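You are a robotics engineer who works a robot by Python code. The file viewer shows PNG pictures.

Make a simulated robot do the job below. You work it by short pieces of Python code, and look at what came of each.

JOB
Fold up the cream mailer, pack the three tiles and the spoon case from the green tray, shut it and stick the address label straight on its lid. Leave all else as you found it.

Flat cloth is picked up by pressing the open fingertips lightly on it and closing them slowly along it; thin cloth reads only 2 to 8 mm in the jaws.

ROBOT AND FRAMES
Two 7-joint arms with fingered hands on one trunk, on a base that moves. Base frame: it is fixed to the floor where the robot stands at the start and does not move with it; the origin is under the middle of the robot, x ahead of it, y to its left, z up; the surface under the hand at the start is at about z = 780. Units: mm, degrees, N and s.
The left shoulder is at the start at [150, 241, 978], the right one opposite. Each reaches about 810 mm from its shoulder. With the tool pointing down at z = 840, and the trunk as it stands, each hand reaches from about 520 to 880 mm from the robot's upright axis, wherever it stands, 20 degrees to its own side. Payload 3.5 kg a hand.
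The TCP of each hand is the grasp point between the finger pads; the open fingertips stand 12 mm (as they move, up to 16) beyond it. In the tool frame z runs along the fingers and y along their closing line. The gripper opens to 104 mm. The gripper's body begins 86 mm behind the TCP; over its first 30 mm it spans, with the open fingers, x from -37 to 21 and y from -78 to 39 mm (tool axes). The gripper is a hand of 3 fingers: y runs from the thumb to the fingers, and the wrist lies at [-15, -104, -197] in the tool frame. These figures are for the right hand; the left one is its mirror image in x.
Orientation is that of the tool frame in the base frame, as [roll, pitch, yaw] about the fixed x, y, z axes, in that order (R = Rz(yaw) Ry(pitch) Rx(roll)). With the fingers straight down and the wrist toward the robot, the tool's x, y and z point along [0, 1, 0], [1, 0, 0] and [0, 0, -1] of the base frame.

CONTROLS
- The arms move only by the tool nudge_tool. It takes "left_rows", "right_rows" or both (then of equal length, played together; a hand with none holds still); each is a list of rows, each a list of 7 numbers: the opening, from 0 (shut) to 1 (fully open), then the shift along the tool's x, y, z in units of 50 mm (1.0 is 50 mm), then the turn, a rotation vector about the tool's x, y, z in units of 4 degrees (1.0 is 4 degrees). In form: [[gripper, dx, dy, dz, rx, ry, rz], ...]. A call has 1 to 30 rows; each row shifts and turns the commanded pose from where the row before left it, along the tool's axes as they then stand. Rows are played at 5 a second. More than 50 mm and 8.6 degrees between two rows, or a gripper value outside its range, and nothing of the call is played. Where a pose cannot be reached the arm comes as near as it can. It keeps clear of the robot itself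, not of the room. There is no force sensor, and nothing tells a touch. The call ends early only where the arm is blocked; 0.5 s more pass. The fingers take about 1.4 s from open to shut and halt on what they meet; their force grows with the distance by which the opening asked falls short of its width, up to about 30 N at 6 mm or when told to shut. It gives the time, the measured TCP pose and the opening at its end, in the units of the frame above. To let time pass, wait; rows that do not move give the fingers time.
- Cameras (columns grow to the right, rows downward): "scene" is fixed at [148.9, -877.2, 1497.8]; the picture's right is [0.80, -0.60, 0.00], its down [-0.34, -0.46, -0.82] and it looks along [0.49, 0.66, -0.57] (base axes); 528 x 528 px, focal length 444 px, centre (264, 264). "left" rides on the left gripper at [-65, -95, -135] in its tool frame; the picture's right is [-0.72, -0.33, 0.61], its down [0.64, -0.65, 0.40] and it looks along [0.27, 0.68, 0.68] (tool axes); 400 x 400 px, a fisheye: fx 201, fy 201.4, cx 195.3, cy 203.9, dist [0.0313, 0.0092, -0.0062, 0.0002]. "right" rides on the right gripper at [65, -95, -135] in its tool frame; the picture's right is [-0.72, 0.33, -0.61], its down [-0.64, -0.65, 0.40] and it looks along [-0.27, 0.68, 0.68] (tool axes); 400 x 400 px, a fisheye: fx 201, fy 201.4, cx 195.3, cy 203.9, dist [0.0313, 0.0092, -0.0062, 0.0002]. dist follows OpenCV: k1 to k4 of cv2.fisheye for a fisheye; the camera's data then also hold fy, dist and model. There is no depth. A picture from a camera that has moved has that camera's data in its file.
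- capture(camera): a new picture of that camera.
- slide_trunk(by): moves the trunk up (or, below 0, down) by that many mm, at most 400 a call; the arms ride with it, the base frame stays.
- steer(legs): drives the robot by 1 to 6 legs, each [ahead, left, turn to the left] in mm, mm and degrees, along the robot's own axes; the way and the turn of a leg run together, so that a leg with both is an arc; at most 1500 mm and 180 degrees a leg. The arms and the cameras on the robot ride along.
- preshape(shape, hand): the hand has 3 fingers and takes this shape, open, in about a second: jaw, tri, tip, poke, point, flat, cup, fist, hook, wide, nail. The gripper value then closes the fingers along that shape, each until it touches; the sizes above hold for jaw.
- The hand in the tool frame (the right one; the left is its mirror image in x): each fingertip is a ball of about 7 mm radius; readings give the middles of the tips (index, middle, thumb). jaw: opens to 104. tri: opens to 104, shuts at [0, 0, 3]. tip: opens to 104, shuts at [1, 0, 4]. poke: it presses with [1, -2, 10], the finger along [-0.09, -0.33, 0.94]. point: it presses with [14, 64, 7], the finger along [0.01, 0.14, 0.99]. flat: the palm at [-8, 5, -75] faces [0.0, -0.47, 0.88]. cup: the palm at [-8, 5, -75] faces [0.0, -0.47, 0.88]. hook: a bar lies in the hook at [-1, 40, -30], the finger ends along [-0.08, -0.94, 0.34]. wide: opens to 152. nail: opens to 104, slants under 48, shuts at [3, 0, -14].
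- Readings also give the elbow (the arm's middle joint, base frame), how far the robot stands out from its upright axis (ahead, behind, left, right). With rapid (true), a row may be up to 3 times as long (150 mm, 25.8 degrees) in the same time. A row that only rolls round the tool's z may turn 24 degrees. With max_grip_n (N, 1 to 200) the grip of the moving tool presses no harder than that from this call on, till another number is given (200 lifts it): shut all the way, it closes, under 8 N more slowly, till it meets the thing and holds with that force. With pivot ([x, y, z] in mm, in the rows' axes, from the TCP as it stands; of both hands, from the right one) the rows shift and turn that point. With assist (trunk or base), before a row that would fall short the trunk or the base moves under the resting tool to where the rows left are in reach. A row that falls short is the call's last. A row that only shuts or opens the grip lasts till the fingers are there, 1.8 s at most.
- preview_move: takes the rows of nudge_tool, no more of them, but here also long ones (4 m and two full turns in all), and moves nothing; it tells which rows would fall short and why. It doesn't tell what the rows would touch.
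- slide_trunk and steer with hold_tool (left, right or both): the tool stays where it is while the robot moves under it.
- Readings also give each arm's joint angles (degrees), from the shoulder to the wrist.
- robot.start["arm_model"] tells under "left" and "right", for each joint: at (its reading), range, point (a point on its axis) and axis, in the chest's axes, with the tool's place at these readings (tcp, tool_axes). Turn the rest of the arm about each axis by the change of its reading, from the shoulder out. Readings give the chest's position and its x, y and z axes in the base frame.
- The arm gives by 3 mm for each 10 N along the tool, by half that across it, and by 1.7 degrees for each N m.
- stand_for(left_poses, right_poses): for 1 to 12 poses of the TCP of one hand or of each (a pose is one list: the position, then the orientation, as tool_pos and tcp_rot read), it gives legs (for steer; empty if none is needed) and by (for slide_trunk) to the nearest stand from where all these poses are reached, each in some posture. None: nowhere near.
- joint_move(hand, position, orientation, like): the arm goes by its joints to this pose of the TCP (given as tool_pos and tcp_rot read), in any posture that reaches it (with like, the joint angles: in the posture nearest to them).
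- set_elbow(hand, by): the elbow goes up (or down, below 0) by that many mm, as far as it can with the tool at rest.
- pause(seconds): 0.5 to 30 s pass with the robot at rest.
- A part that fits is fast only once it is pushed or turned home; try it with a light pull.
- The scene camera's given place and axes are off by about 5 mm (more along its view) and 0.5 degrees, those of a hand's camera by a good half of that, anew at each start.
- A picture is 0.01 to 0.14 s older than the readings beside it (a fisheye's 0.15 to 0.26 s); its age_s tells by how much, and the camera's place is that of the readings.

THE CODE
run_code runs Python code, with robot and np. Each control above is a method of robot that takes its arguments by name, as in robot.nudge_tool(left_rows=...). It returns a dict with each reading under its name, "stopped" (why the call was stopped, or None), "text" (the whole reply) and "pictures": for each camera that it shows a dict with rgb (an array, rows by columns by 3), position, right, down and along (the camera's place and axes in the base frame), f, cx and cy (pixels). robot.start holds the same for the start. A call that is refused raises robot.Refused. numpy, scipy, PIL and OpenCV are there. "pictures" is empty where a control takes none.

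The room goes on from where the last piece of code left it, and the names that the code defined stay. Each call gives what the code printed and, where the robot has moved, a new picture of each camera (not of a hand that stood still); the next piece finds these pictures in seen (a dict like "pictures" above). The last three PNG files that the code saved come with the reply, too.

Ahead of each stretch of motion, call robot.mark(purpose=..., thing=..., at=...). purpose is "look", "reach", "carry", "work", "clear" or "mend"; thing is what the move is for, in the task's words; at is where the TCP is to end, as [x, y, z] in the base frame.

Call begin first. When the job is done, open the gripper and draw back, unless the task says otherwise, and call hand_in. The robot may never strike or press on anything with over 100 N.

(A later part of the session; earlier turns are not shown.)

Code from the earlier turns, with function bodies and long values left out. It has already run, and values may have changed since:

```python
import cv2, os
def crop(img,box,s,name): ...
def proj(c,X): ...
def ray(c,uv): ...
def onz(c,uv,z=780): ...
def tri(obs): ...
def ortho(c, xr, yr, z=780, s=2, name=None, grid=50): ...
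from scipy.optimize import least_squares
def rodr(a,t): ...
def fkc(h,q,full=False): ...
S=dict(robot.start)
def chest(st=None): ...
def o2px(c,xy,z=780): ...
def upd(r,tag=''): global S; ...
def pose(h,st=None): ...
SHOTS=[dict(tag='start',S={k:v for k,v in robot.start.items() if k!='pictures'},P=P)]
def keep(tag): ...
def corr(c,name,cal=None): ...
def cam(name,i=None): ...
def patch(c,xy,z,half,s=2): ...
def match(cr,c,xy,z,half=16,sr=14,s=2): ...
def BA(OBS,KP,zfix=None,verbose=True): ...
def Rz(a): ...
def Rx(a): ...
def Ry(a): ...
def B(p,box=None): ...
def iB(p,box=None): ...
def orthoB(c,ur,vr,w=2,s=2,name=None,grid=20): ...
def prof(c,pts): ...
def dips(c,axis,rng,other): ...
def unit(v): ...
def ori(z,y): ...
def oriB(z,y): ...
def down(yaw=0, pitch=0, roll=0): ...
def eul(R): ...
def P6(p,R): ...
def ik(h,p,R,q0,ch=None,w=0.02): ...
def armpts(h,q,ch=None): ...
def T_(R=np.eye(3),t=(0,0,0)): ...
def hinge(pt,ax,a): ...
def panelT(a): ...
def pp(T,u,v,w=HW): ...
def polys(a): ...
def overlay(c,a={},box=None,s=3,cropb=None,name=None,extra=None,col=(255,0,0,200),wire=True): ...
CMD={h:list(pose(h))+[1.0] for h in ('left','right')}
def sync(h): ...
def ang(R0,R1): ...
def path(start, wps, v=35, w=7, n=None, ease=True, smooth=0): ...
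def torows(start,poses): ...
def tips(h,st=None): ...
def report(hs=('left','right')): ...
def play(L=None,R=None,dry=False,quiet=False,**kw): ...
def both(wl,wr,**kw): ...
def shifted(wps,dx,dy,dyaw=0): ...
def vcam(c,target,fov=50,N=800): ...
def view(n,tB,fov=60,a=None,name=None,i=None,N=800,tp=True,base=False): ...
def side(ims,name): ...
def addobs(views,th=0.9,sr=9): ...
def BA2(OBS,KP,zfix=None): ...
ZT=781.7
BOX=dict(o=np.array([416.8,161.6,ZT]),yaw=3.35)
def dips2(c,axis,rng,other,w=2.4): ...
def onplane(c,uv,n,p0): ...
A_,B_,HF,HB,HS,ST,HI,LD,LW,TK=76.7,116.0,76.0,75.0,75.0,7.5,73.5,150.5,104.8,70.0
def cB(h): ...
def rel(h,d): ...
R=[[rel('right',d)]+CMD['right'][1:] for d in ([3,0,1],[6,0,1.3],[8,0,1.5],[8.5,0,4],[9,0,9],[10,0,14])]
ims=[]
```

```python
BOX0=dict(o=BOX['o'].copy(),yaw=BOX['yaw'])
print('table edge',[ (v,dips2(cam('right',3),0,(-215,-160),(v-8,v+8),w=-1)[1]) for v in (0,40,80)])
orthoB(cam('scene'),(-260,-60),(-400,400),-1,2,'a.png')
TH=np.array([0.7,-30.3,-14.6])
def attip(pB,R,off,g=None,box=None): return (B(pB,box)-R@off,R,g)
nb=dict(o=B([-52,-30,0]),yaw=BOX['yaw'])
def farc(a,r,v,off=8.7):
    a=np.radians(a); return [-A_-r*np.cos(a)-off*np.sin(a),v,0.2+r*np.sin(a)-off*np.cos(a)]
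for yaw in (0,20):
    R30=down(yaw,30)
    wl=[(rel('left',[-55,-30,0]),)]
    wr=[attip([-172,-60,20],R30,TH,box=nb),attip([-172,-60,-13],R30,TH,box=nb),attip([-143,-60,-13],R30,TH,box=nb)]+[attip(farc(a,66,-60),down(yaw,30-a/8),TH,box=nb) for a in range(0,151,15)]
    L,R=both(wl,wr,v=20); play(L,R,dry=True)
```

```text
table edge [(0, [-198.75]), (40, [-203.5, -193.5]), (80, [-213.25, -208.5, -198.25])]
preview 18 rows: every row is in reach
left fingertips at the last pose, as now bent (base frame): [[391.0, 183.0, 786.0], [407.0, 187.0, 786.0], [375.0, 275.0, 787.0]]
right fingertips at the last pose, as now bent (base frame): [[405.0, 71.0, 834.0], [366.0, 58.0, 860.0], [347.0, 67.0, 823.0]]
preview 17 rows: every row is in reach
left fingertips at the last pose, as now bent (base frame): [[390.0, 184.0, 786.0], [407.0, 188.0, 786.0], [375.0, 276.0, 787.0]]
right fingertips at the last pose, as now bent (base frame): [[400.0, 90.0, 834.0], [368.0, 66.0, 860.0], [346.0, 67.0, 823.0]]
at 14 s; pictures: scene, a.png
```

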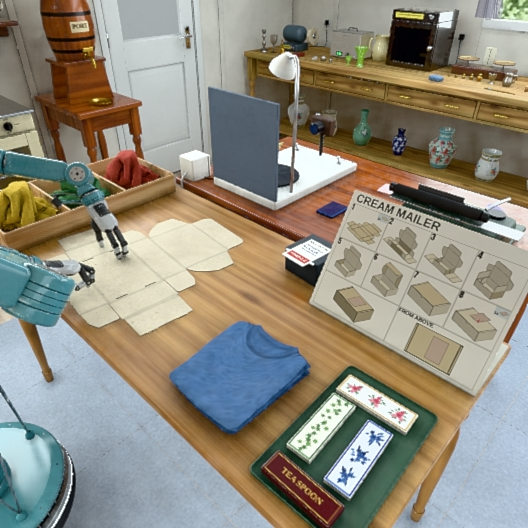

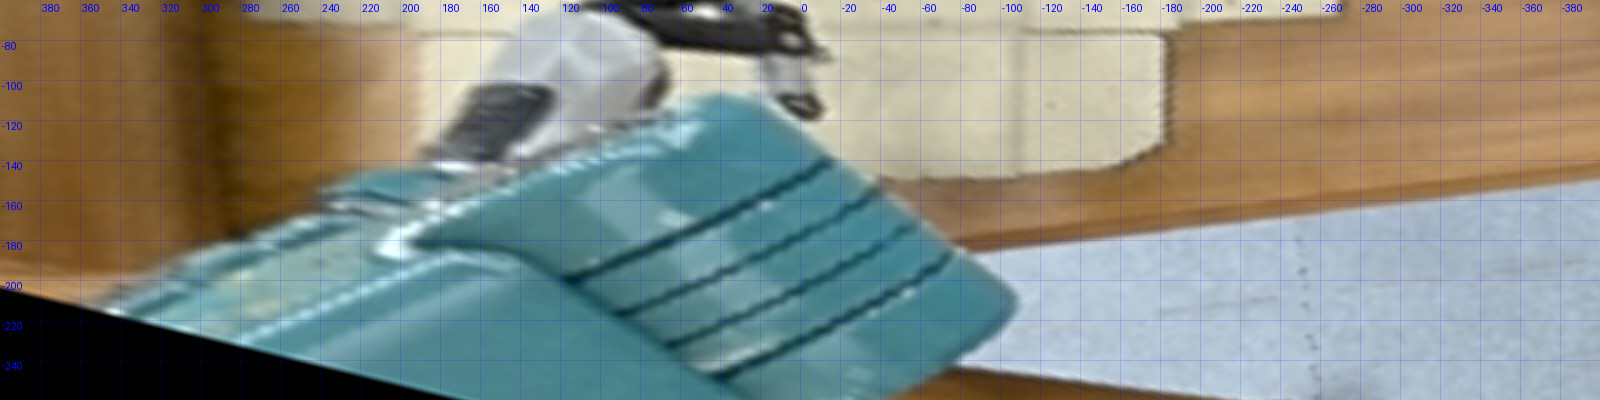

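```python
R30=down(10,30)
wl=[(rel('left',[-55,-30,0]),)]
wr=[attip([-172,-60,20],R30,TH,box=nb),attip([-175,-60,-13],R30,TH,box=nb)]
L,R=both(wl,wr,v=16,w=5)
robot.mark(purpose='work',thing='cream mailer',at=list(wl[-1][0]))
play(L,R)
```

```text
["left joints allow a turn about the tool's z of: [60.0, -190.0]", "right joints allow a turn about the tool's z of: [120.0, -300.0]"]
left B [-24.7  69.8  12.9] err [ 1.9 -0.1  4.1] rot [-0.5 -0.6  0.4] w 77.6 q [59, 29, -76, 78, 84, -47, -43]
   tips tool [[-5.3, 45.9, 3.9], [11.2, 45.9, 4.5], [0.4, -46.6, 3.3]] B [[-21.6, 23.6, 9.4], [-5.3, 26.6, 9.0], [-32.7, 115.6, 9.1]]
right B [-194.2  -83.8  -10.1] err [-0.4  1.1  0.4] rot [-0.2  0.1 -0.2] w 42.7 q [46, 31, -121, 116, -44, -92, 111]
   tips tool [[1.2, 28.5, -14.3], [-9.3, -3.8, -46.8], [0.9, -29.8, -13.8]] B [[-177.0, -79.5, 16.5], [-218.8, -97.4, 28.7], [-226.6, -88.5, -12.9]]
at 17 s; pictures: scene, right, left
```

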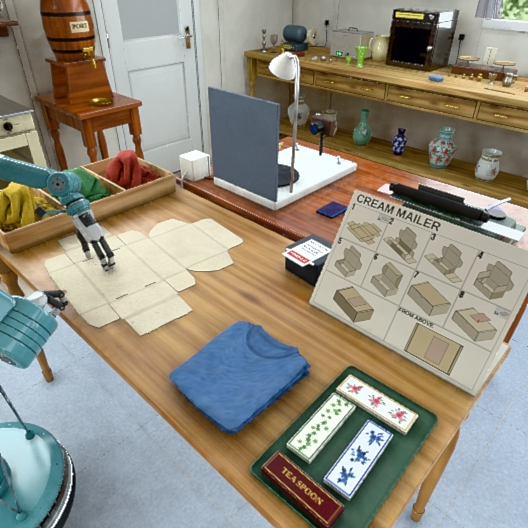

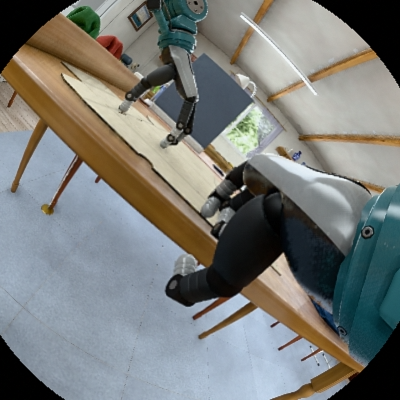

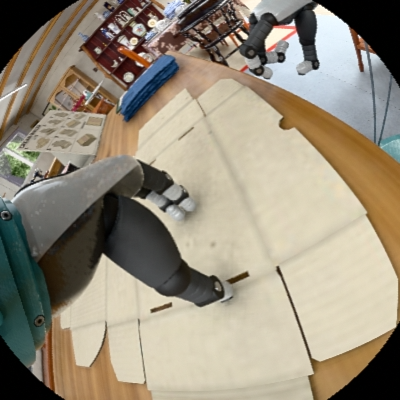

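```python
keep('dragged')
def bpatch(c,box,uv,half,s=2,w=2.4):
    g=np.arange(-half*s,half*s+1)/s
    U,V=np.meshgrid(uv[0]+g,uv[1]+g,indexing='ij')
    q=proj(c,B(np.stack([U,V,np.full_like(U,w)],-1),box)).astype(np.float32)
    H,W=c['rgb'].shape[:2]; ok=(q>1).all() and (q<W-2).all()
    p=cv2.remap(c['rgb'],q[...,0],q[...,1],cv2.INTER_CUBIC).astype(np.float32)
    return cv2.GaussianBlur(p[...,2]*0.6+p[...,1]*0.4,(0,0),2.5),ok
KB=[(371,-97),(371,97),(273,-172),(273,172),(153,-112),(153,112),(137,-185),(137,185),(78,-188),(78,188),(72,-272),(-72,-272),(-72,272),(-79,-188),(-79,188),(-148,0),(-141,-180),(-141,180),(41,-110),(-41,-110),(41,110),(-41,110),(79,-116),(79,116),(-79,-116),(-79,116)]
def fitflat(names=('scene','left','right'),box=None,kb=None,th=0.93,sr=12):
    box=box or BOX; cr=cam('left',1); out={}
    for n in names:
        c=cam(n); M=[]
        for uv in (kb or KB):
            t,o1=bpatch(cr,BOX0,uv,18); p,o2=bpatch(c,box,uv,18+sr)
            if not(o1 and o2): continue
            m=cv2.matchTemplate(p,t,cv2.TM_CCOEFF_NORMED); i,j=np.unravel_index(m.argmax(),m.shape)
            if m[i,j]<th or i in(0,m.shape[0]-1) or j in (0,m.shape[1]-1): continue
            M.append((*uv,i/2-sr,j/2-sr))
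        M=np.array(M)
        if len(M)>=2:
            f=lambda x:np.concatenate([x[0]-np.radians(x[2])*M[:,1]-M[:,2],x[1]+np.radians(x[2])*M[:,0]-M[:,3]])
            s=least_squares(f,np.zeros(3),loss='soft_l1'); out[n]=s.x; print(n,len(M),s.x.round(2),'rms',np.sqrt((s.fun**2).mean()).round(2))
    return out
def movebox(d):
    global BOX
    BOX=dict(o=B([d[0],d[1],0]),yaw=BOX['yaw']+d[2]); print(BOX)
BOX=nb
o=fitflat()
side([view('right',[-130,0,0],90,{}),view('left',[-60,20,0],100,{})],'a.png')
```

```text
at 17 s; pictures: a.png
```

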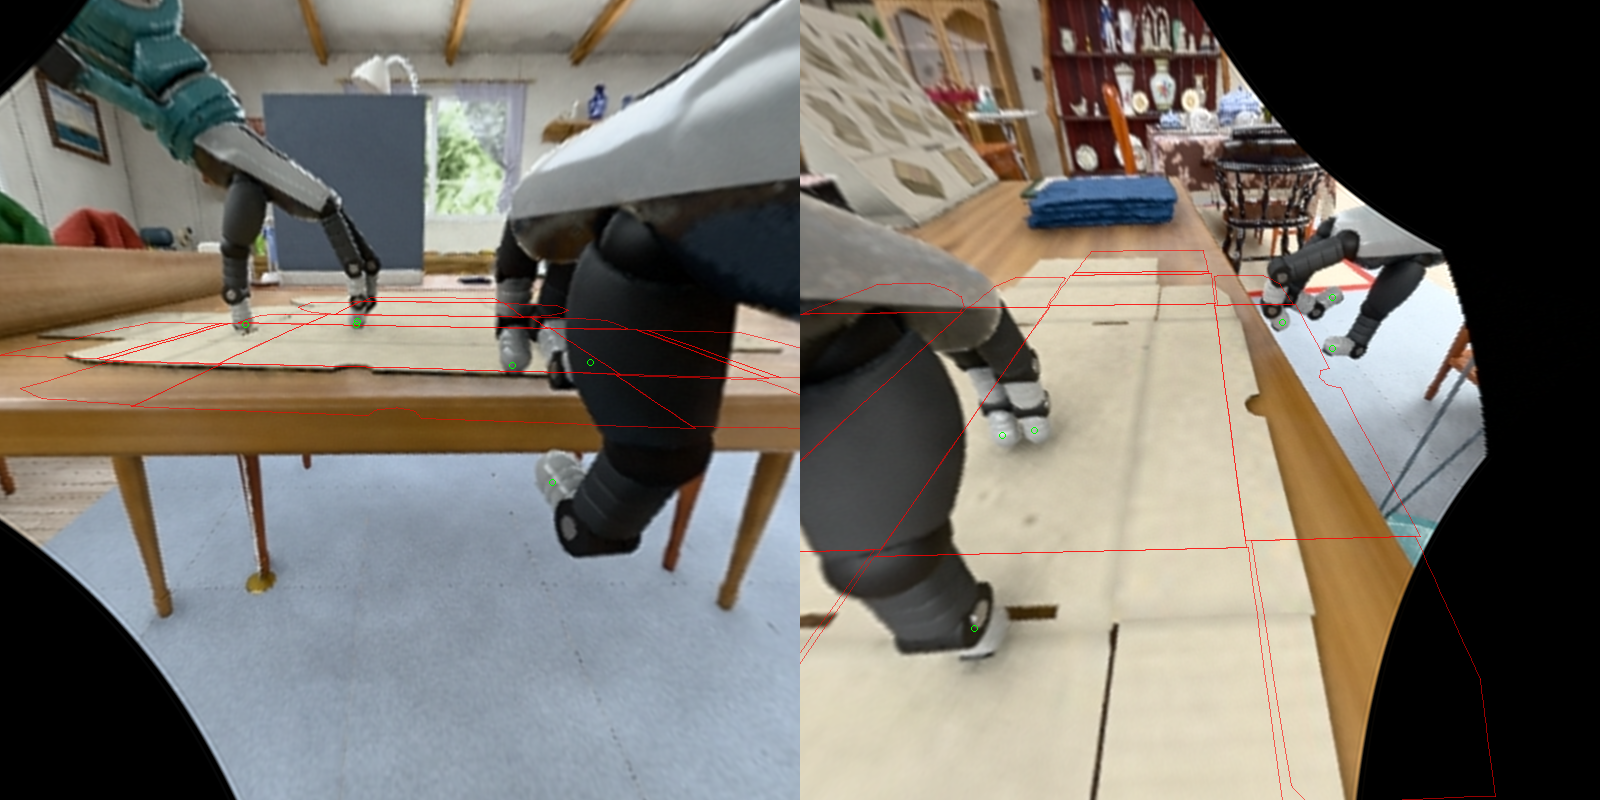

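```python
BOX=dict(BOX0); o=fitflat()
robot.mark(purpose='mend',thing='cream mailer',at=list(rel('left',[15,20,25])))
play(path(CMD['left'],[(rel('left',[15,20,25]),)],n=2))
r=upd(robot.preshape(shape='flat',hand='left')); CMD['left'][2]=1.0; report(('left',))
```

```text
scene 18 [1.27 0.23 0.48] rms 0.93
left 9 [0.13 0.77 0.88] rms 3.04
["left joints allow a turn about the tool's z of: [60.0, -200.0]"]
left B [-10.3  91.9  32.7] err [ 1.2  2.  -1.1] rot [0.1 0.  0. ] w 77.6 q [61, 31, -75, 78, 87, -51, -45]
   tips tool [[-5.3, 45.9, 3.9], [11.2, 45.9, 4.5], [0.4, -46.6, 3.3]] B [[-7.5, 45.8, 28.7], [8.7, 48.6, 28.1], [-18.0, 137.8, 29.5]]
left B [-10.4  91.6  32.8] err [ 1.1  1.7 -1. ] rot [0.2 0.  0. ] w 96.0 q [61, 31, -75, 78, 87, -51, -45]
   tips tool [[-11.2, 94.3, -23.3], [11.2, 102.6, -15.6], [-47.7, 52.8, -45.3]] B [[-5.0, -3.3, 55.8], [18.5, -7.5, 48.0], [-48.2, 31.1, 77.9]]
at 18 s; pictures: scene, left
```

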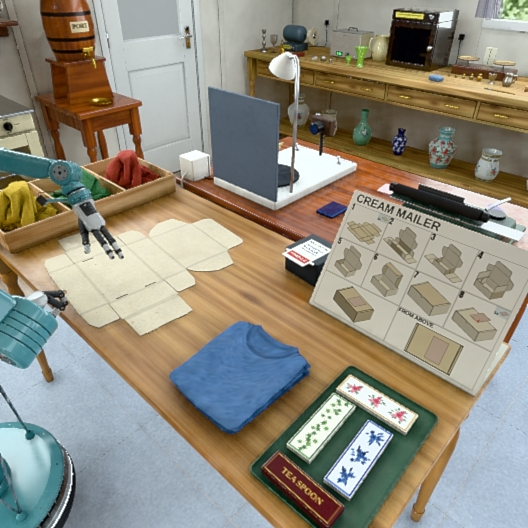

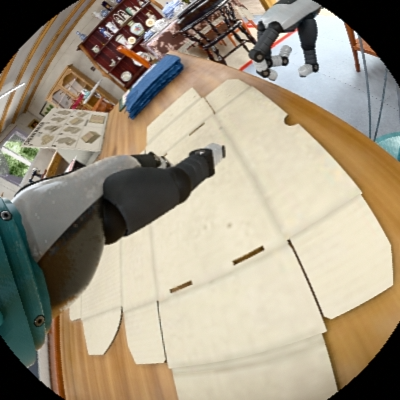

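```python
movebox([1.3,0.4,0.5])
def rt(R,ax,a): return R@rodr(np.eye(3)['xyz'.index(ax)],np.radians(a))
FT=np.array(S['left_fingertips'])
RL=rt(down(-88,-5),'y',16); print((FT@RL.T).round(1))
mid=FT[:2].mean(0)
wl=[attip([48,15,22],RL,mid),attip([48,15,5],RL,mid)]
L=path(CMD['left'],wl[:1],v=25,w=6); L+=path(L[-1],wl[1:],n=3)
r=play(L,dry=True)
if r['text'].startswith('every row'):
    robot.mark(purpose='reach',thing='cream mailer',at=list(wl[-1][0]))
    play(L)
```

```text
{'o': array([417.93318146, 161.06530402, 781.7       ]), 'yaw': 3.85}
[[  -7.4  -96.9   11. ]
 [  17.  -102.6    9.1]
 [ -52.4  -60.9   25.7]]
preview 8 rows: every row is in reach
left fingertips at the last pose, as now bent (base frame): [[453.0, 182.0, 787.0], [476.0, 178.0, 785.0], [408.0, 219.0, 802.0]]
["left joints allow a turn about the tool's z of: [40.0, -150.0]"]
left B [ 50.6 116.4  -4.5] err [0.6 1.6 0.5] rot [-0.1  0.1  0.2] w 0.0 q [60, 26, -74, 64, 83, -45, -66]
   tips tool [[-11.1, 95.2, -24.7], [11.6, 106.0, -19.9], [-41.2, 55.6, -46.9]] B [[36.8, 19.2, 8.0], [60.3, 9.2, 8.7], [0.4, 56.2, 24.5]]
at 21 s; pictures: scene, left
```

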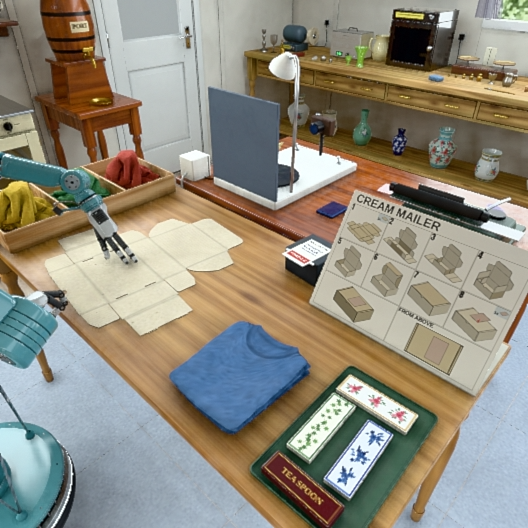

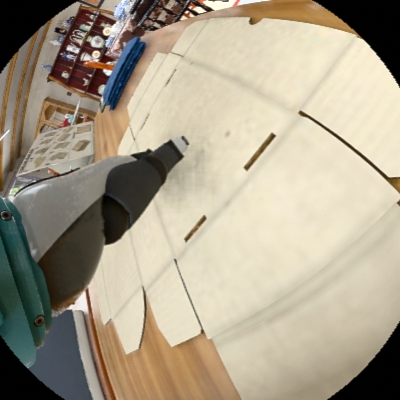

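```python
L=path(CMD['left'],[(rel('left',[0,0,-4]),)],n=1); L+=path(L[-1],[(rel('left',[-54,-28,-4]),)],n=6)
robot.mark(purpose='work',thing='cream mailer',at=list(L[-1][0]))
play(L)
seen['right']=robot.capture(camera='right')['pictures']['right']
```

```text
["left joints allow a turn about the tool's z of: [90.0, -130.0]"]
left B [-1.2 86.6 -7.9] err [ 2.9 -0.   1.1] rot [-1.  -0.1  0.4] w 0.0 q [58, 30, -79, 80, 71, -41, -48]
   tips tool [[-11.9, 96.8, -25.3], [10.7, 106.3, -19.0], [-41.2, 55.6, -46.9]] B [[-15.5, -12.1, 6.3], [8.3, -20.6, 5.8], [-51.3, 26.6, 21.8]]
at 23 s; pictures: scene, left
```

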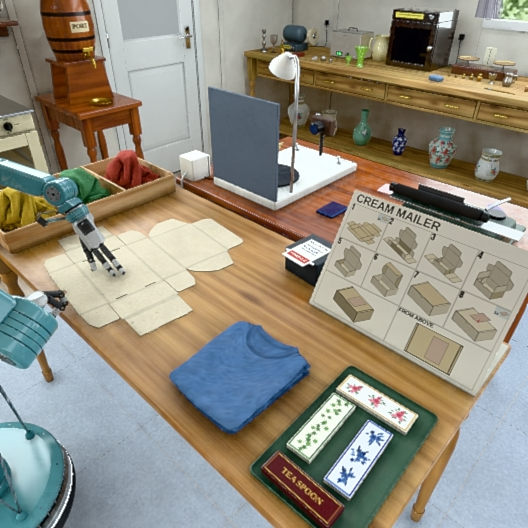

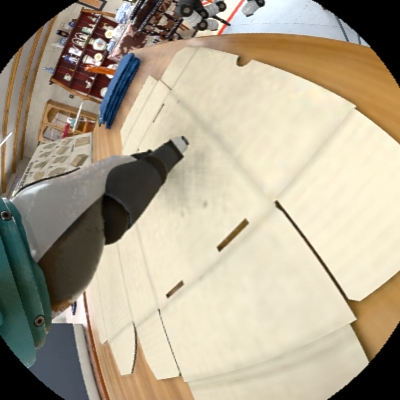

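```python
keep('drag2'); o=fitflat(('scene',))
IX=np.array([1.2,28.5,-14.3]); MF=FT[1]
RLh=down(-40,-38); RRh=down(15,-8)
wl=[(rel('left',[0,10,30]),),attip([92,228,35],RLh,MF),attip([90,230,12],RLh,MF)]
wr=[(rel('right',[0,-10,55]),),attip([92,-230,40],RRh,IX),attip([90,-230,14],RRh,IX)]
L,R=both(wl,wr,v=32,w=6,smooth=1)
L+=path(L[-1],[attip([88,230,3],RLh,MF)],n=2); R+=path(R[-1],[attip([88,-230,4.5],RRh,IX)],n=2)
NB=dict(o=np.array([292.3,104.9,ZT]),yaw=10.0)
def lerpbox(a,b,t): return dict(o=a['o']*(1-t)+b['o']*t,yaw=a['yaw']*(1-t)+b['yaw']*t)
Ld=[list(attip([78,230,3],Rz(6*t)@RLh,MF,1.0,box=lerpbox(BOX,NB,t))) for t in np.r_[0,0.04,np.linspace(0.12,0.96,9),1]]
Rd=[list(attip([78.5,-230,4.5],Rz(6*t)@RRh,IX,0.42,box=lerpbox(BOX,NB,t))) for t in np.r_[0,0.04,np.linspace(0.12,0.96,9),1]]
r=play(L+Ld,R+Rd,dry=True)
if r['text'].startswith('every row'):
    robot.mark(purpose='reach',thing='cream mailer',at=list(R[-1][0]))
    play(L,R)
```

```text
scene 19 [ 0.08 -0.15 -0.01] rms 0.89
preview 28 rows: every row is in reach
left fingertips at the last pose, as now bent (base frame): [[319.0, 325.0, 796.0], [333.0, 343.0, 785.0], [288.0, 309.0, 838.0]]
right fingertips at the last pose, as now bent (base frame): [[410.0, -107.0, 787.0], [389.0, -128.0, 824.0], [357.0, -132.0, 795.0]]
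["left joints allow a turn about the tool's z of: [30.0, -110.0]", "right joints allow a turn about the tool's z of: [90.0, 0.0]"]
left B [ 11.  280.8  54.4] err [-0.5  1.2  0.5] rot [-0.   0.   0.1] w 95.9 q [72, 32, -79, 61, 73, -79, -10]
   tips tool [[-12.9, 95.4, -23.8], [11.5, 106.9, -20.6], [-41.2, 55.6, -46.9]] B [[71.7, 213.4, 14.4], [92.8, 227.6, 4.8], [40.5, 202.6, 57.1]]
right B [  60.3 -237.9   -4.7] err [1.1 1.2 1. ] rot [ 0.  -0.1 -0.1] w 43.0 q [86, 33, -122, 70, 69, -26, 43]
   tips tool [[1.2, 28.5, -14.3], [-9.3, -3.8, -46.8], [0.9, -29.8, -13.8]] B [[89.2, -229.0, 5.5], [65.3, -246.2, 42.2], [33.4, -244.1, 13.1]]
at 26 s; pictures: scene, right, left
```

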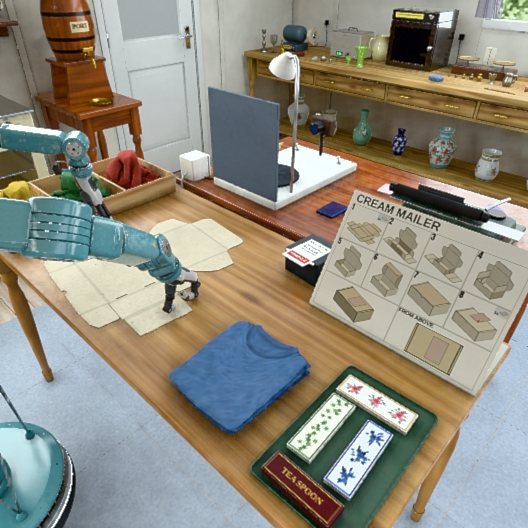

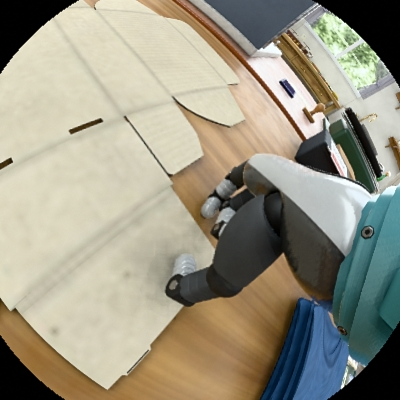

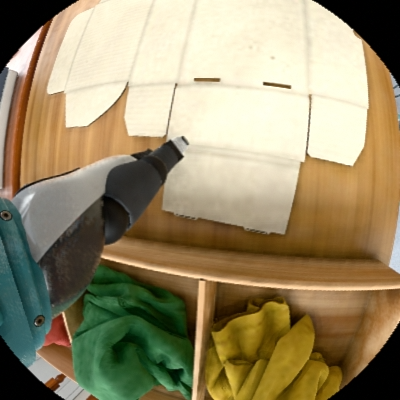

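```python
keep('hooked')
MF2=np.array(S['left_fingertips'][1])
ts=np.r_[0,0.05,np.linspace(0.13,0.96,10),1]
B1=dict(BOX)
Ld=[list(attip([78,230,2.5],Rz(6*t)@RLh,MF2,1.0,box=lerpbox(B1,NB,t))) for t in ts]
Rd=[list(attip([78.5,-230,3.5],Rz(6*t)@RRh,IX,0.42,box=lerpbox(B1,NB,t))) for t in ts]
robot.mark(purpose='work',thing='cream mailer',at=list(Rd[-1][0]))
play(Ld[:4],Rd[:4]); print(ts[3])
```

```text
["left joints allow a turn about the tool's z of: [50.0, -130.0]", "right joints allow a turn about the tool's z of: [110.0, 0.0]"]
left B [-39.8 274.   53.6] err [-0.8  1.2  1.5] rot [ 0.2 -0.5 -0.3] w 95.9 q [69, 40, -79, 80, 70, -80, 2]
   tips tool [[-12.9, 95.4, -23.8], [11.2, 106.9, -20.0], [-41.2, 55.6, -46.9]] B [[22.3, 207.7, 14.0], [42.8, 222.2, 4.2], [-9.2, 196.3, 56.3]]
right B [  26.3 -250.1   -3.5] err [-0.2 -1.8  3.2] rot [ 0.1 -0.2 -0.1] w 43.3 q [86, 39, -122, 80, 59, -27, 50]
   tips tool [[1.2, 28.5, -14.3], [-9.3, -3.8, -46.8], [0.9, -29.8, -13.8]] B [[55.0, -240.5, 6.8], [31.4, -258.3, 43.4], [-0.5, -257.0, 14.2]]
0.2222222222222222
at 28 s; pictures: scene, right, left
```

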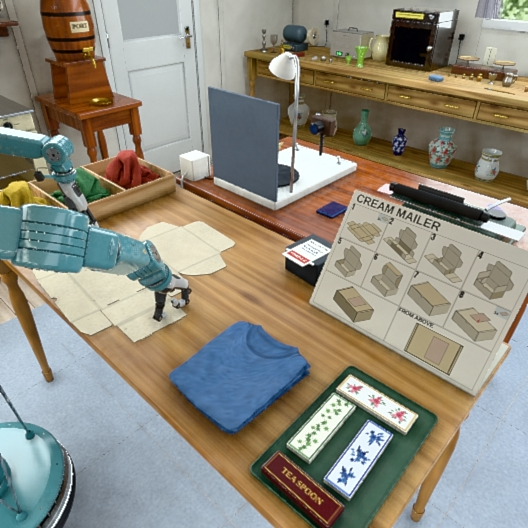

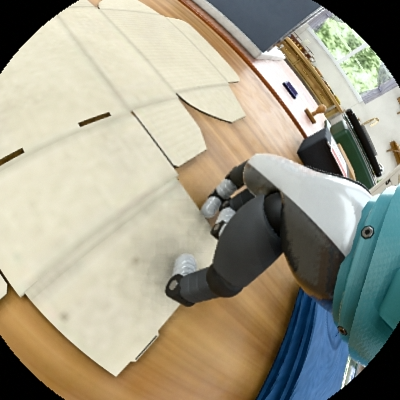

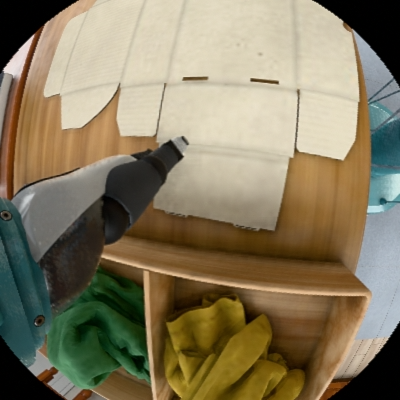

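```python
keep('pull1'); BOX=lerpbox(B1,NB,ts[3]); o=fitflat()
side([view('right',[70,-220,0],60,{}),view('left',[60,200,0],70,{})],'a.png')
```

```text
scene 8 [-1.65  2.43  0.58] rms 0.95
left 12 [0.39 2.27 0.59] rms 1.38
right 7 [0.69 4.51 0.7 ] rms 0.71
at 28 s; pictures: a.png
```

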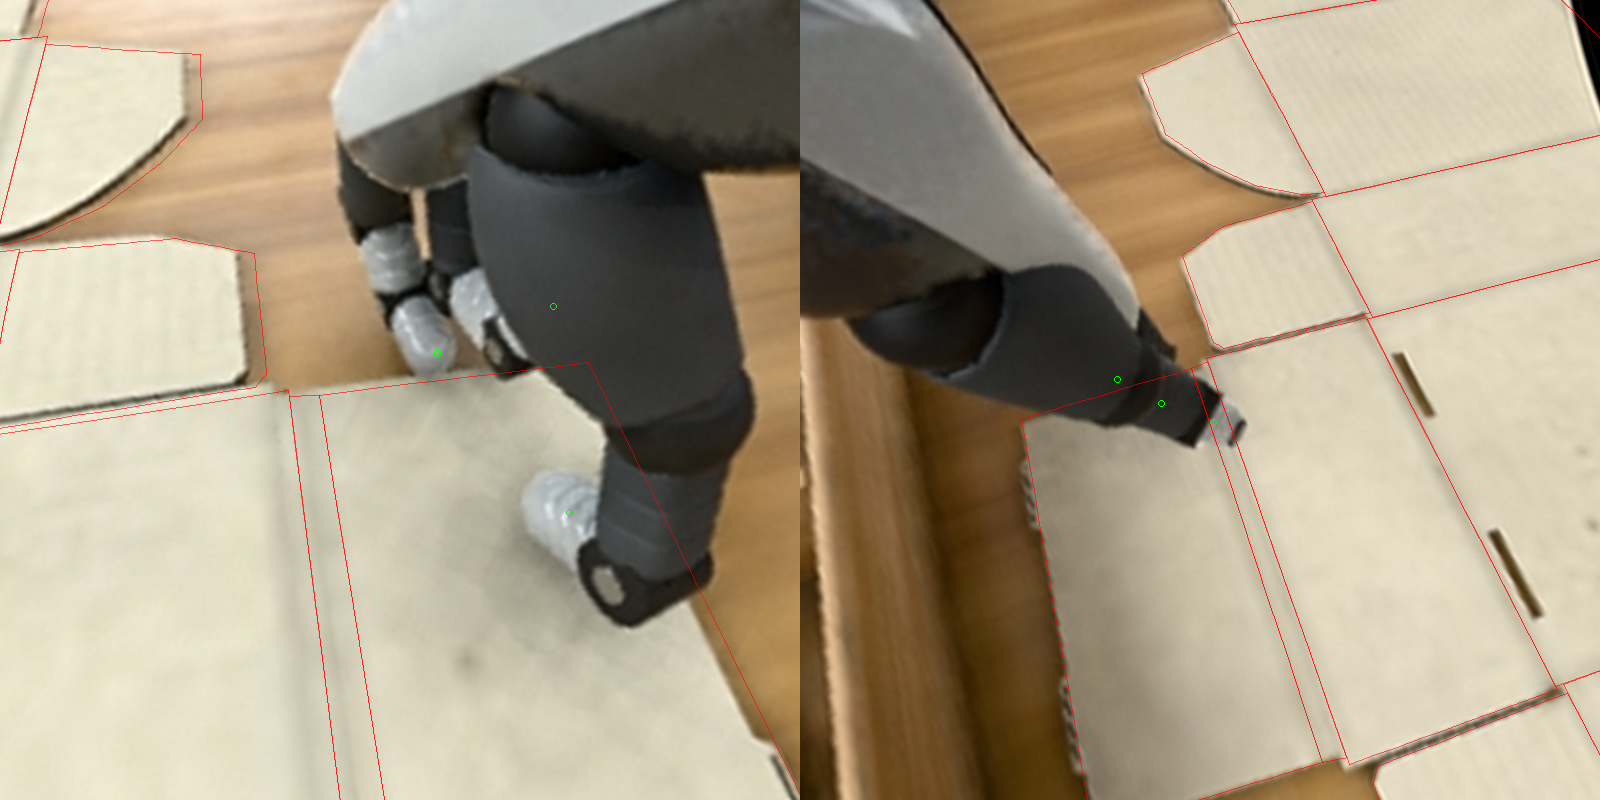

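```python
for x in Rd[4:]: x[0]=x[0]+[0,0,1.0]
play(Ld[4:],Rd[4:]); BOX=dict(NB)
```

```text
["left joints allow a turn about the tool's z of: [150.0, -160.0]", "right joints allow a turn about the tool's z of: [170.0, -10.0]"]
left B [-127.9  248.4   52.1] err [0.5 0.6 0. ] rot [ 0.1 -0.9  0.1] w 95.9 q [62, 51, -82, 113, 63, -82, 30]
   tips tool [[-12.9, 95.4, -23.8], [10.8, 106.0, -20.3], [-41.2, 55.6, -46.9]] B [[-61.3, 186.0, 13.1], [-42.5, 201.8, 4.1], [-92.3, 172.8, 55.4]]
right B [ -31.3 -268.3   -4.7] err [0.6 0.3 1. ] rot [-0.2  0.  -0.2] w 43.3 q [84, 54, -122, 98, 43, -29, 54]
   tips tool [[1.2, 28.5, -14.3], [-9.3, -3.8, -46.8], [0.9, -29.8, -13.8]] B [[-3.3, -257.1, 5.4], [-25.6, -276.0, 42.2], [-57.6, -276.6, 13.2]]
at 30 s; pictures: scene, right, left
```

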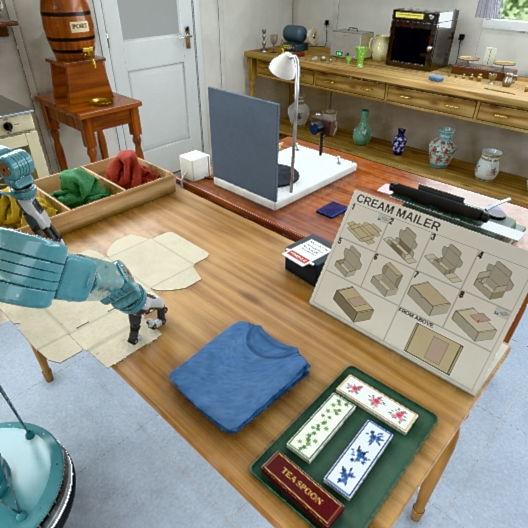

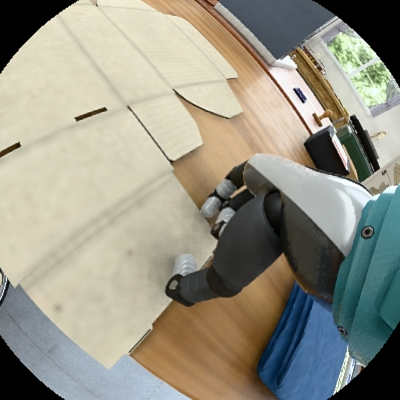

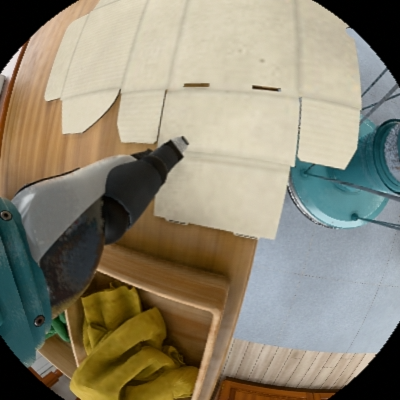

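```python
keep('pull2'); o=fitflat()
side([view('right',[0,-200,0],100,{}),view('left',[-20,160,0],100,{})],'a.png')
orthoB(cam('left'),(-180,100),(0,360),-1,3,'b.png')
```

```text
scene 3 [-1.45  9.52  0.3 ] rms 0.57
left 6 [-2.22  8.86  0.29] rms 0.73
right 4 [ 3.2  10.62 -0.4 ] rms 1.95
at 30 s; pictures: a.png, b.png
```

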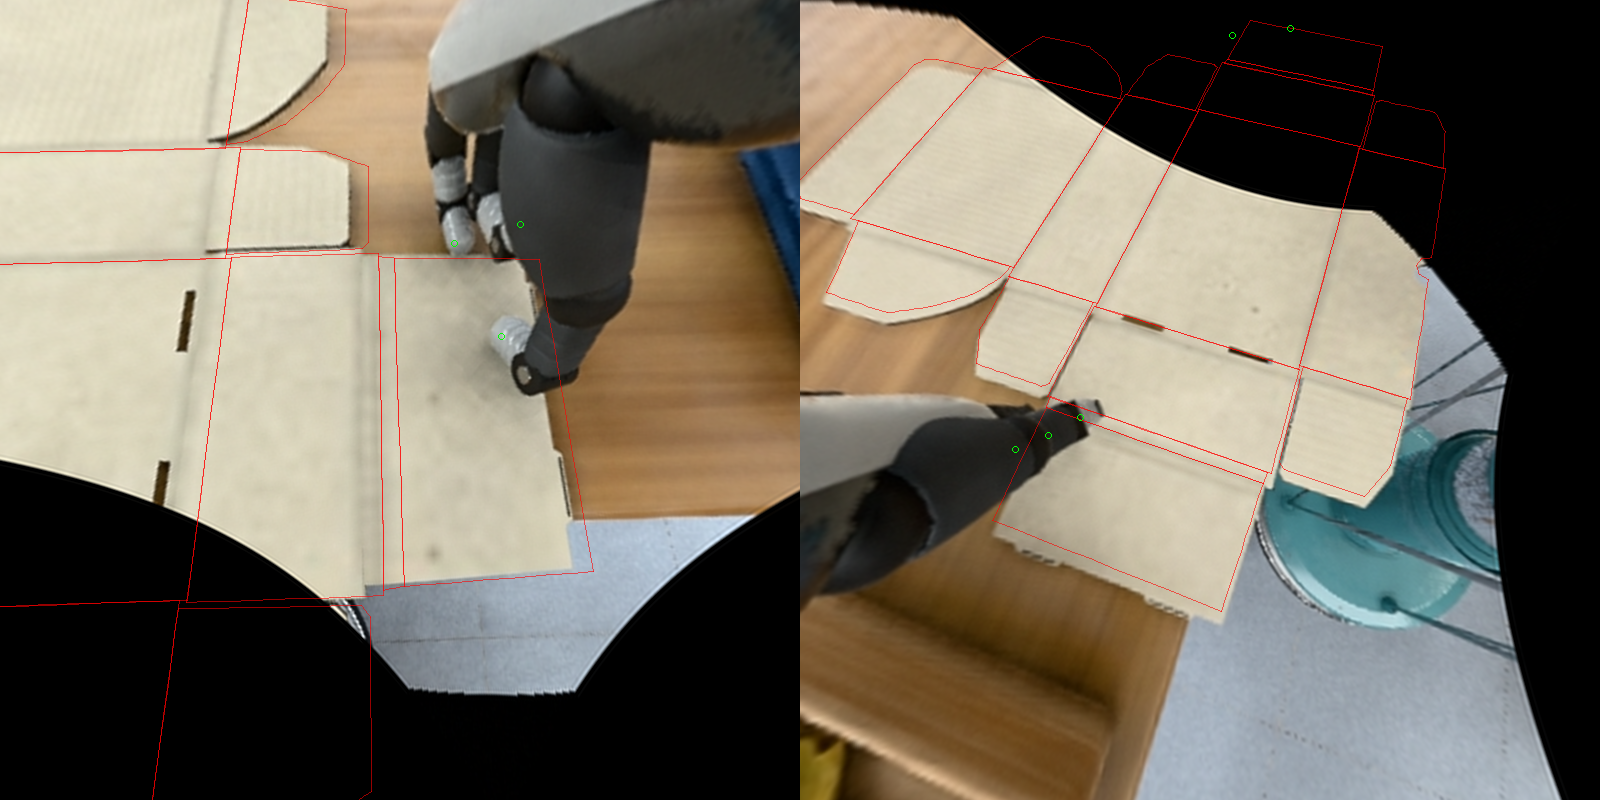

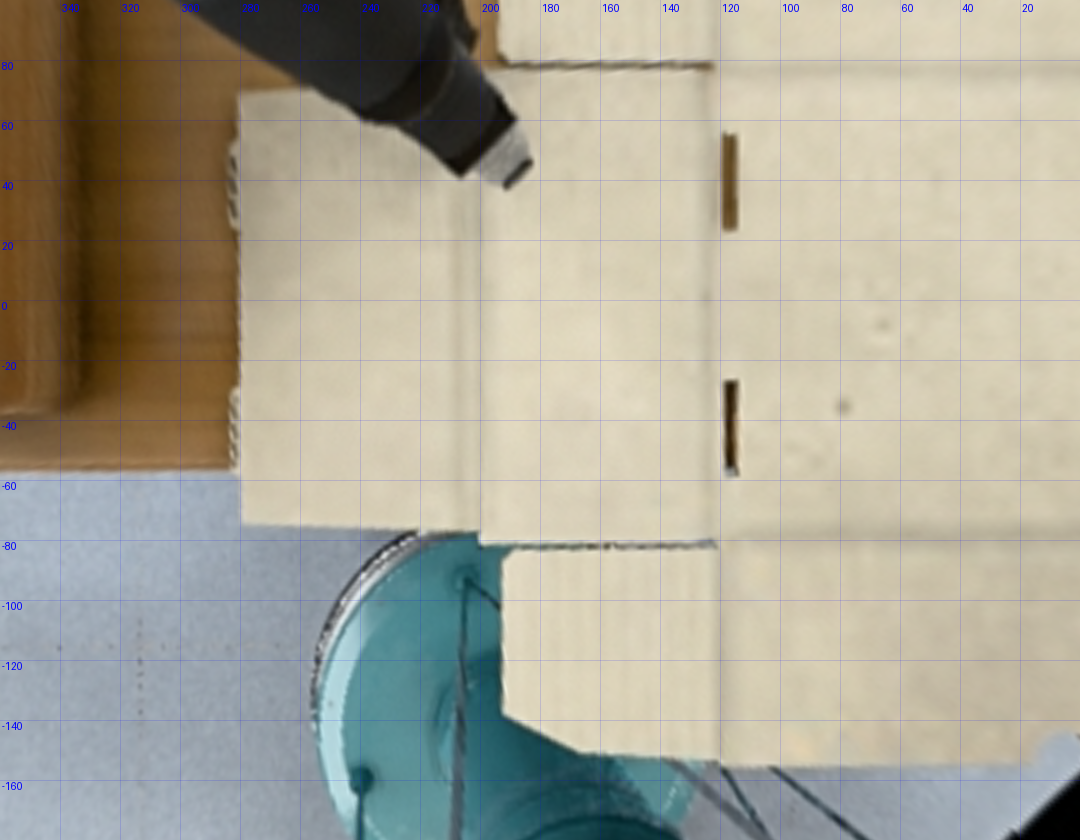

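```python
movebox([-1.0,9.5,0.15])
R30=down(10,30); RL=rt(down(-88,-5),'y',16); mid=np.array([0,100.6,-22.3])
wl=[attip([48,15,40],RL,mid),attip([48,15,3],RL,mid)]
wr=[attip([-172,-60,45],R30,TH),attip([-172,-60,-15],R30,TH),attip([-143,-60,-13],R30,TH)]+[attip(farc(a,66,-60),down(10,30-a/8),TH) for a in range(0,151,15)]
L,R=both(shifted(wl,-100,-106,7),shifted(wr,-100,-106,7),v=40); r=play(L,R,dry=True)
if r['text'].startswith('every row'):
    robot.mark(purpose='clear',thing='cream mailer',at=list(rel('right',[5,0,45])))
    L,R=both([(rel('left',[5,0,45]),)],[(rel('right',[5,0,45]),)],v=25); play(L,R,quiet=True)
    robot.mark(purpose='reach',thing='cream mailer front wall',at=list(wr[1][0]))
    r=upd(robot.steer(legs=[[-110,-95,7]])); print(r['robot x, y, heading'],r['chest position'],r['stopped'])
    for h in CMD: sync(h)
    report()
```

```text
{'o': array([289.66553456, 114.08202548, 781.7       ]), 'yaw': 10.15}
preview 15 rows: every row is in reach
left fingertips at the last pose, as now bent (base frame): [[431.0, 183.0, 783.0], [455.0, 175.0, 785.0], [394.0, 218.0, 801.0]]
right fingertips at the last pose, as now bent (base frame): [[433.0, 114.0, 834.0], [397.0, 95.0, 860.0], [376.0, 101.0, 822.0]]
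["left joints allow a turn about the tool's z of: [160.0, -150.0]", "right joints allow a turn about the tool's z of: [160.0, -10.0]"]
[-195.4, 31.7, 9.6] [-155.6, 36.4, 1226.7] None
left B [-137.   234.6   98.3] err [0. 0. 0.] rot [0. 0. 0.] w 95.9 q [67, 52, -79, 116, 68, -88, 30]
   tips tool [[-12.9, 95.4, -23.8], [11.1, 106.4, -18.6], [-41.2, 55.6, -46.9]] B [[-68.9, 174.5, 58.4], [-51.1, 191.6, 47.7], [-98.9, 160.2, 101.0]]
right B [ -24.  -278.9   41. ] err [0. 0. 0.] rot [0. 0. 0.] w 43.2 q [93, 57, -124, 104, 51, -33, 50]
   tips tool [[1.2, 28.5, -14.3], [-9.3, -3.8, -46.8], [0.9, -29.8, -13.8]] B [[3.7, -266.7, 51.1], [-17.9, -286.4, 87.9], [-50.0, -288.1, 58.9]]
at 32 s; pictures: scene, right, left
```

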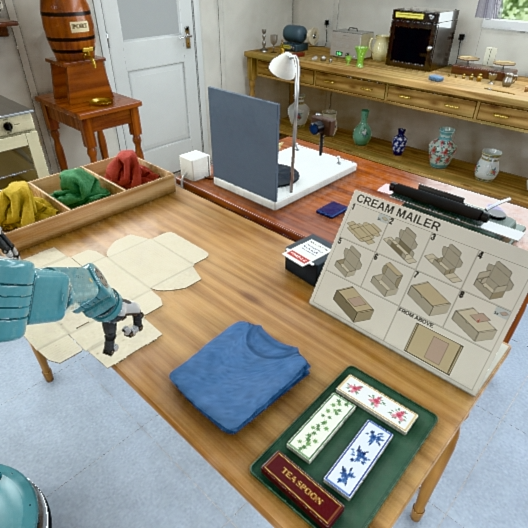

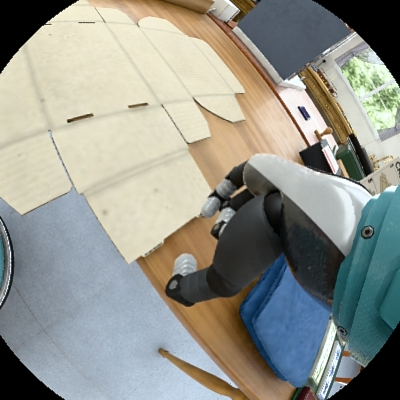

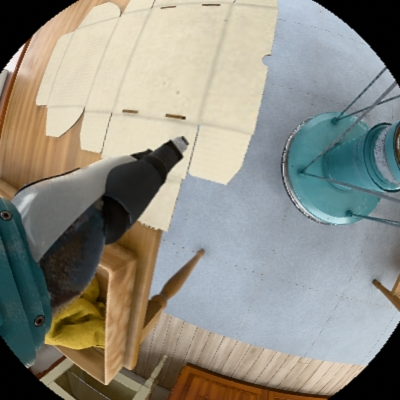

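```python
keep('stand2'); o=fitflat()
RLj=down(-90)
wl=[(B([12,65,50]),RLj,0.7)]
wr=[attip([-174,-65,42],R30,TH),attip([-174,-60,-15],R30,TH)]
L,R=both(wl,wr,v=32,smooth=1)
L+=path(L[-1],[(B([12,65,18]),)],n=2); L+=path(L[-1],[(B([12,65,8.3]),)],n=2)
R+=path(R[-1],[attip([-143,-60,-14],R30,TH)],n=4)
r=play(L,R,dry=True)
if r['text'].startswith('every row'):
    robot.mark(purpose='reach',thing='cream mailer front wall',at=list(R[-1][0]))
    upd(robot.preshape(shape='jaw',hand='left'))
    play(L,R)
```

```text
scene 10 [-1.    0.41  0.55] rms 0.92
left 10 [ 0.84 -0.77  0.42] rms 1.33
right 13 [3.3  2.38 0.73] rms 1.36
preview 15 rows: every row is in reach
left fingertips at the last pose, as now bent (base frame): [[295.0, 84.0, 813.0], [319.0, 78.0, 808.0], [259.0, 118.0, 836.0]]
right fingertips at the last pose, as now bent (base frame): [[208.0, 48.0, 797.0], [169.0, 23.0, 809.0], [160.0, 31.0, 768.0]]
["left joints allow a turn about the tool's z of: [40.0, -190.0]", "right joints allow a turn about the tool's z of: [120.0, -110.0]"]
left B [11.2 63.3 12.9] err [-0.5 -1.8  4.6] rot [-0.3 -0.1  0. ] w 74.0 q [59, 22, -70, 65, 90, -58, -62]
   tips tool [[-6.0, 43.8, 4.1], [10.6, 42.6, 4.2], [0.2, -44.1, 2.2]] B [[5.2, 19.5, 9.0], [21.8, 20.7, 8.9], [11.3, 107.4, 10.5]]
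right B [-110.6  -54.7   -9.5] err [-0.8 -0.   2. ] rot [ 0.2  0.2 -0.1] w 43.1 q [46, 28, -110, 108, -38, -83, 107]
   tips tool [[1.2, 28.5, -14.3], [-9.3, -3.8, -46.8], [0.9, -29.8, -13.8]] B [[-93.5, -50.6, 17.1], [-135.3, -68.6, 29.1], [-143.0, -59.4, -12.4]]
at 37 s; pictures: scene, right, left
```

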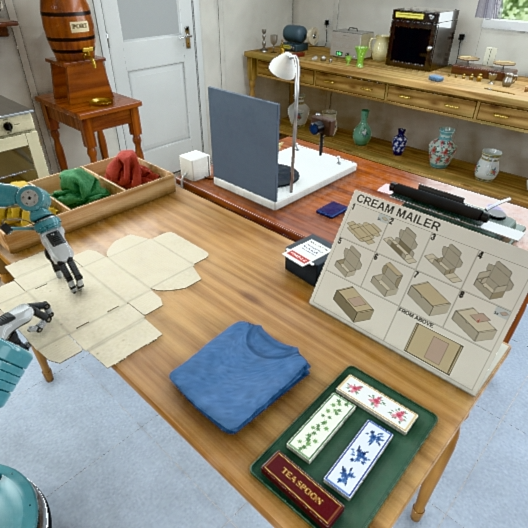

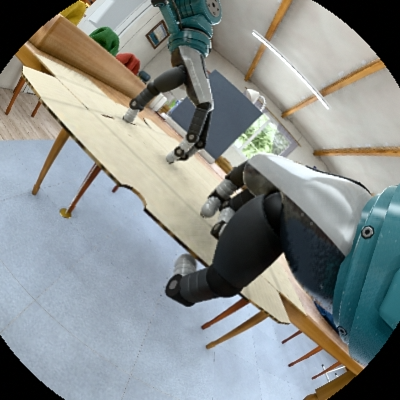

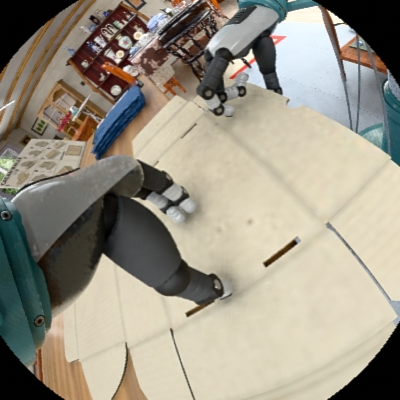

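```python
keep('underF'); movebox([1.0,0.5,0.5])
def fpose(a,r=65,v=-60,off=8.7): return list(attip(farc(a,r,v,off),down(10,30-a/8),TH,0.42))
R=[fpose(a) for a in (2,10,22,36,50,64,78,92,105,115,120)]
robot.mark(purpose='work',thing='cream mailer front wall',at=list(R[-1][0]))
play(None,R); seen['left']=robot.capture(camera='left')['pictures']['left']
```

```text
{'o': array([290.56177143, 114.75042616, 781.7       ]), 'yaw': 10.65}
["right joints allow a turn about the tool's z of: [110.0, -350.0]"]
right B [-20.  -53.6  57.3] err [-1.2  1.2  2.7] rot [ 0.1 -0.2 -0. ] w 43.7 q [63, 30, -97, 111, 0, -72, 90]
   tips tool [[1.2, 28.5, -14.3], [-9.3, -3.8, -46.8], [1.7, -29.1, -15.0]] B [[3.2, -48.3, 78.6], [-34.1, -65.5, 101.5], [-51.8, -57.4, 64.1]]
at 40 s; pictures: scene, right, left
```

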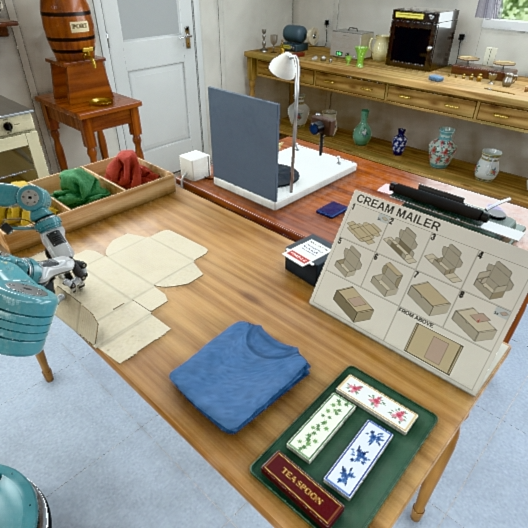

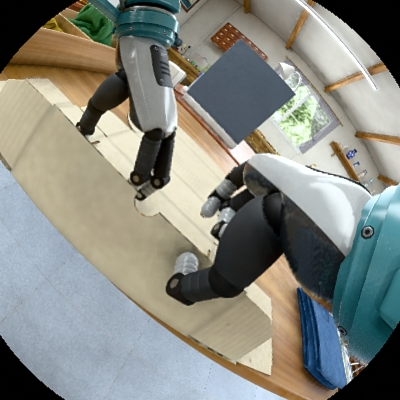

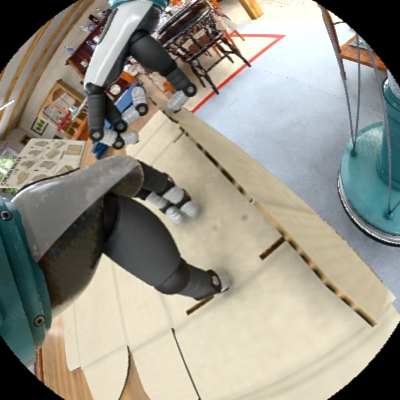

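```python
keep('F120'); report()
side([view('right',[-50,30,30],100,{'F':120}),view('left',[-50,20,30],100,{'F':120})],'a.png')
view('scene',[0,0,30],30,{'F':120},'b.png')
```

```text
left B [12.7 63.6 13.1] err [ 1.3 -0.6  4.8] rot [-0.2 -0.1 -0.1] w 67.2 q [59, 22, -70, 65, 90, -58, -62]
   tips tool [[-6.2, 38.9, 4.5], [11.0, 43.0, 3.6], [0.4, -39.0, 3.4]] B [[6.1, 24.7, 8.7], [23.3, 20.5, 9.7], [13.5, 102.6, 9.6]]
right B [-20.  -53.6  57.3] err [-1.2  1.2  2.7] rot [ 0.1 -0.2 -0. ] w 43.7 q [63, 30, -97, 111, 0, -72, 90]
   tips tool [[1.2, 28.5, -14.3], [-9.3, -3.8, -46.8], [1.7, -29.1, -15.0]] B [[3.2, -48.3, 78.6], [-34.1, -65.5, 101.5], [-51.8, -57.4, 64.1]]
at 40 s; pictures: a.png, b.png
```

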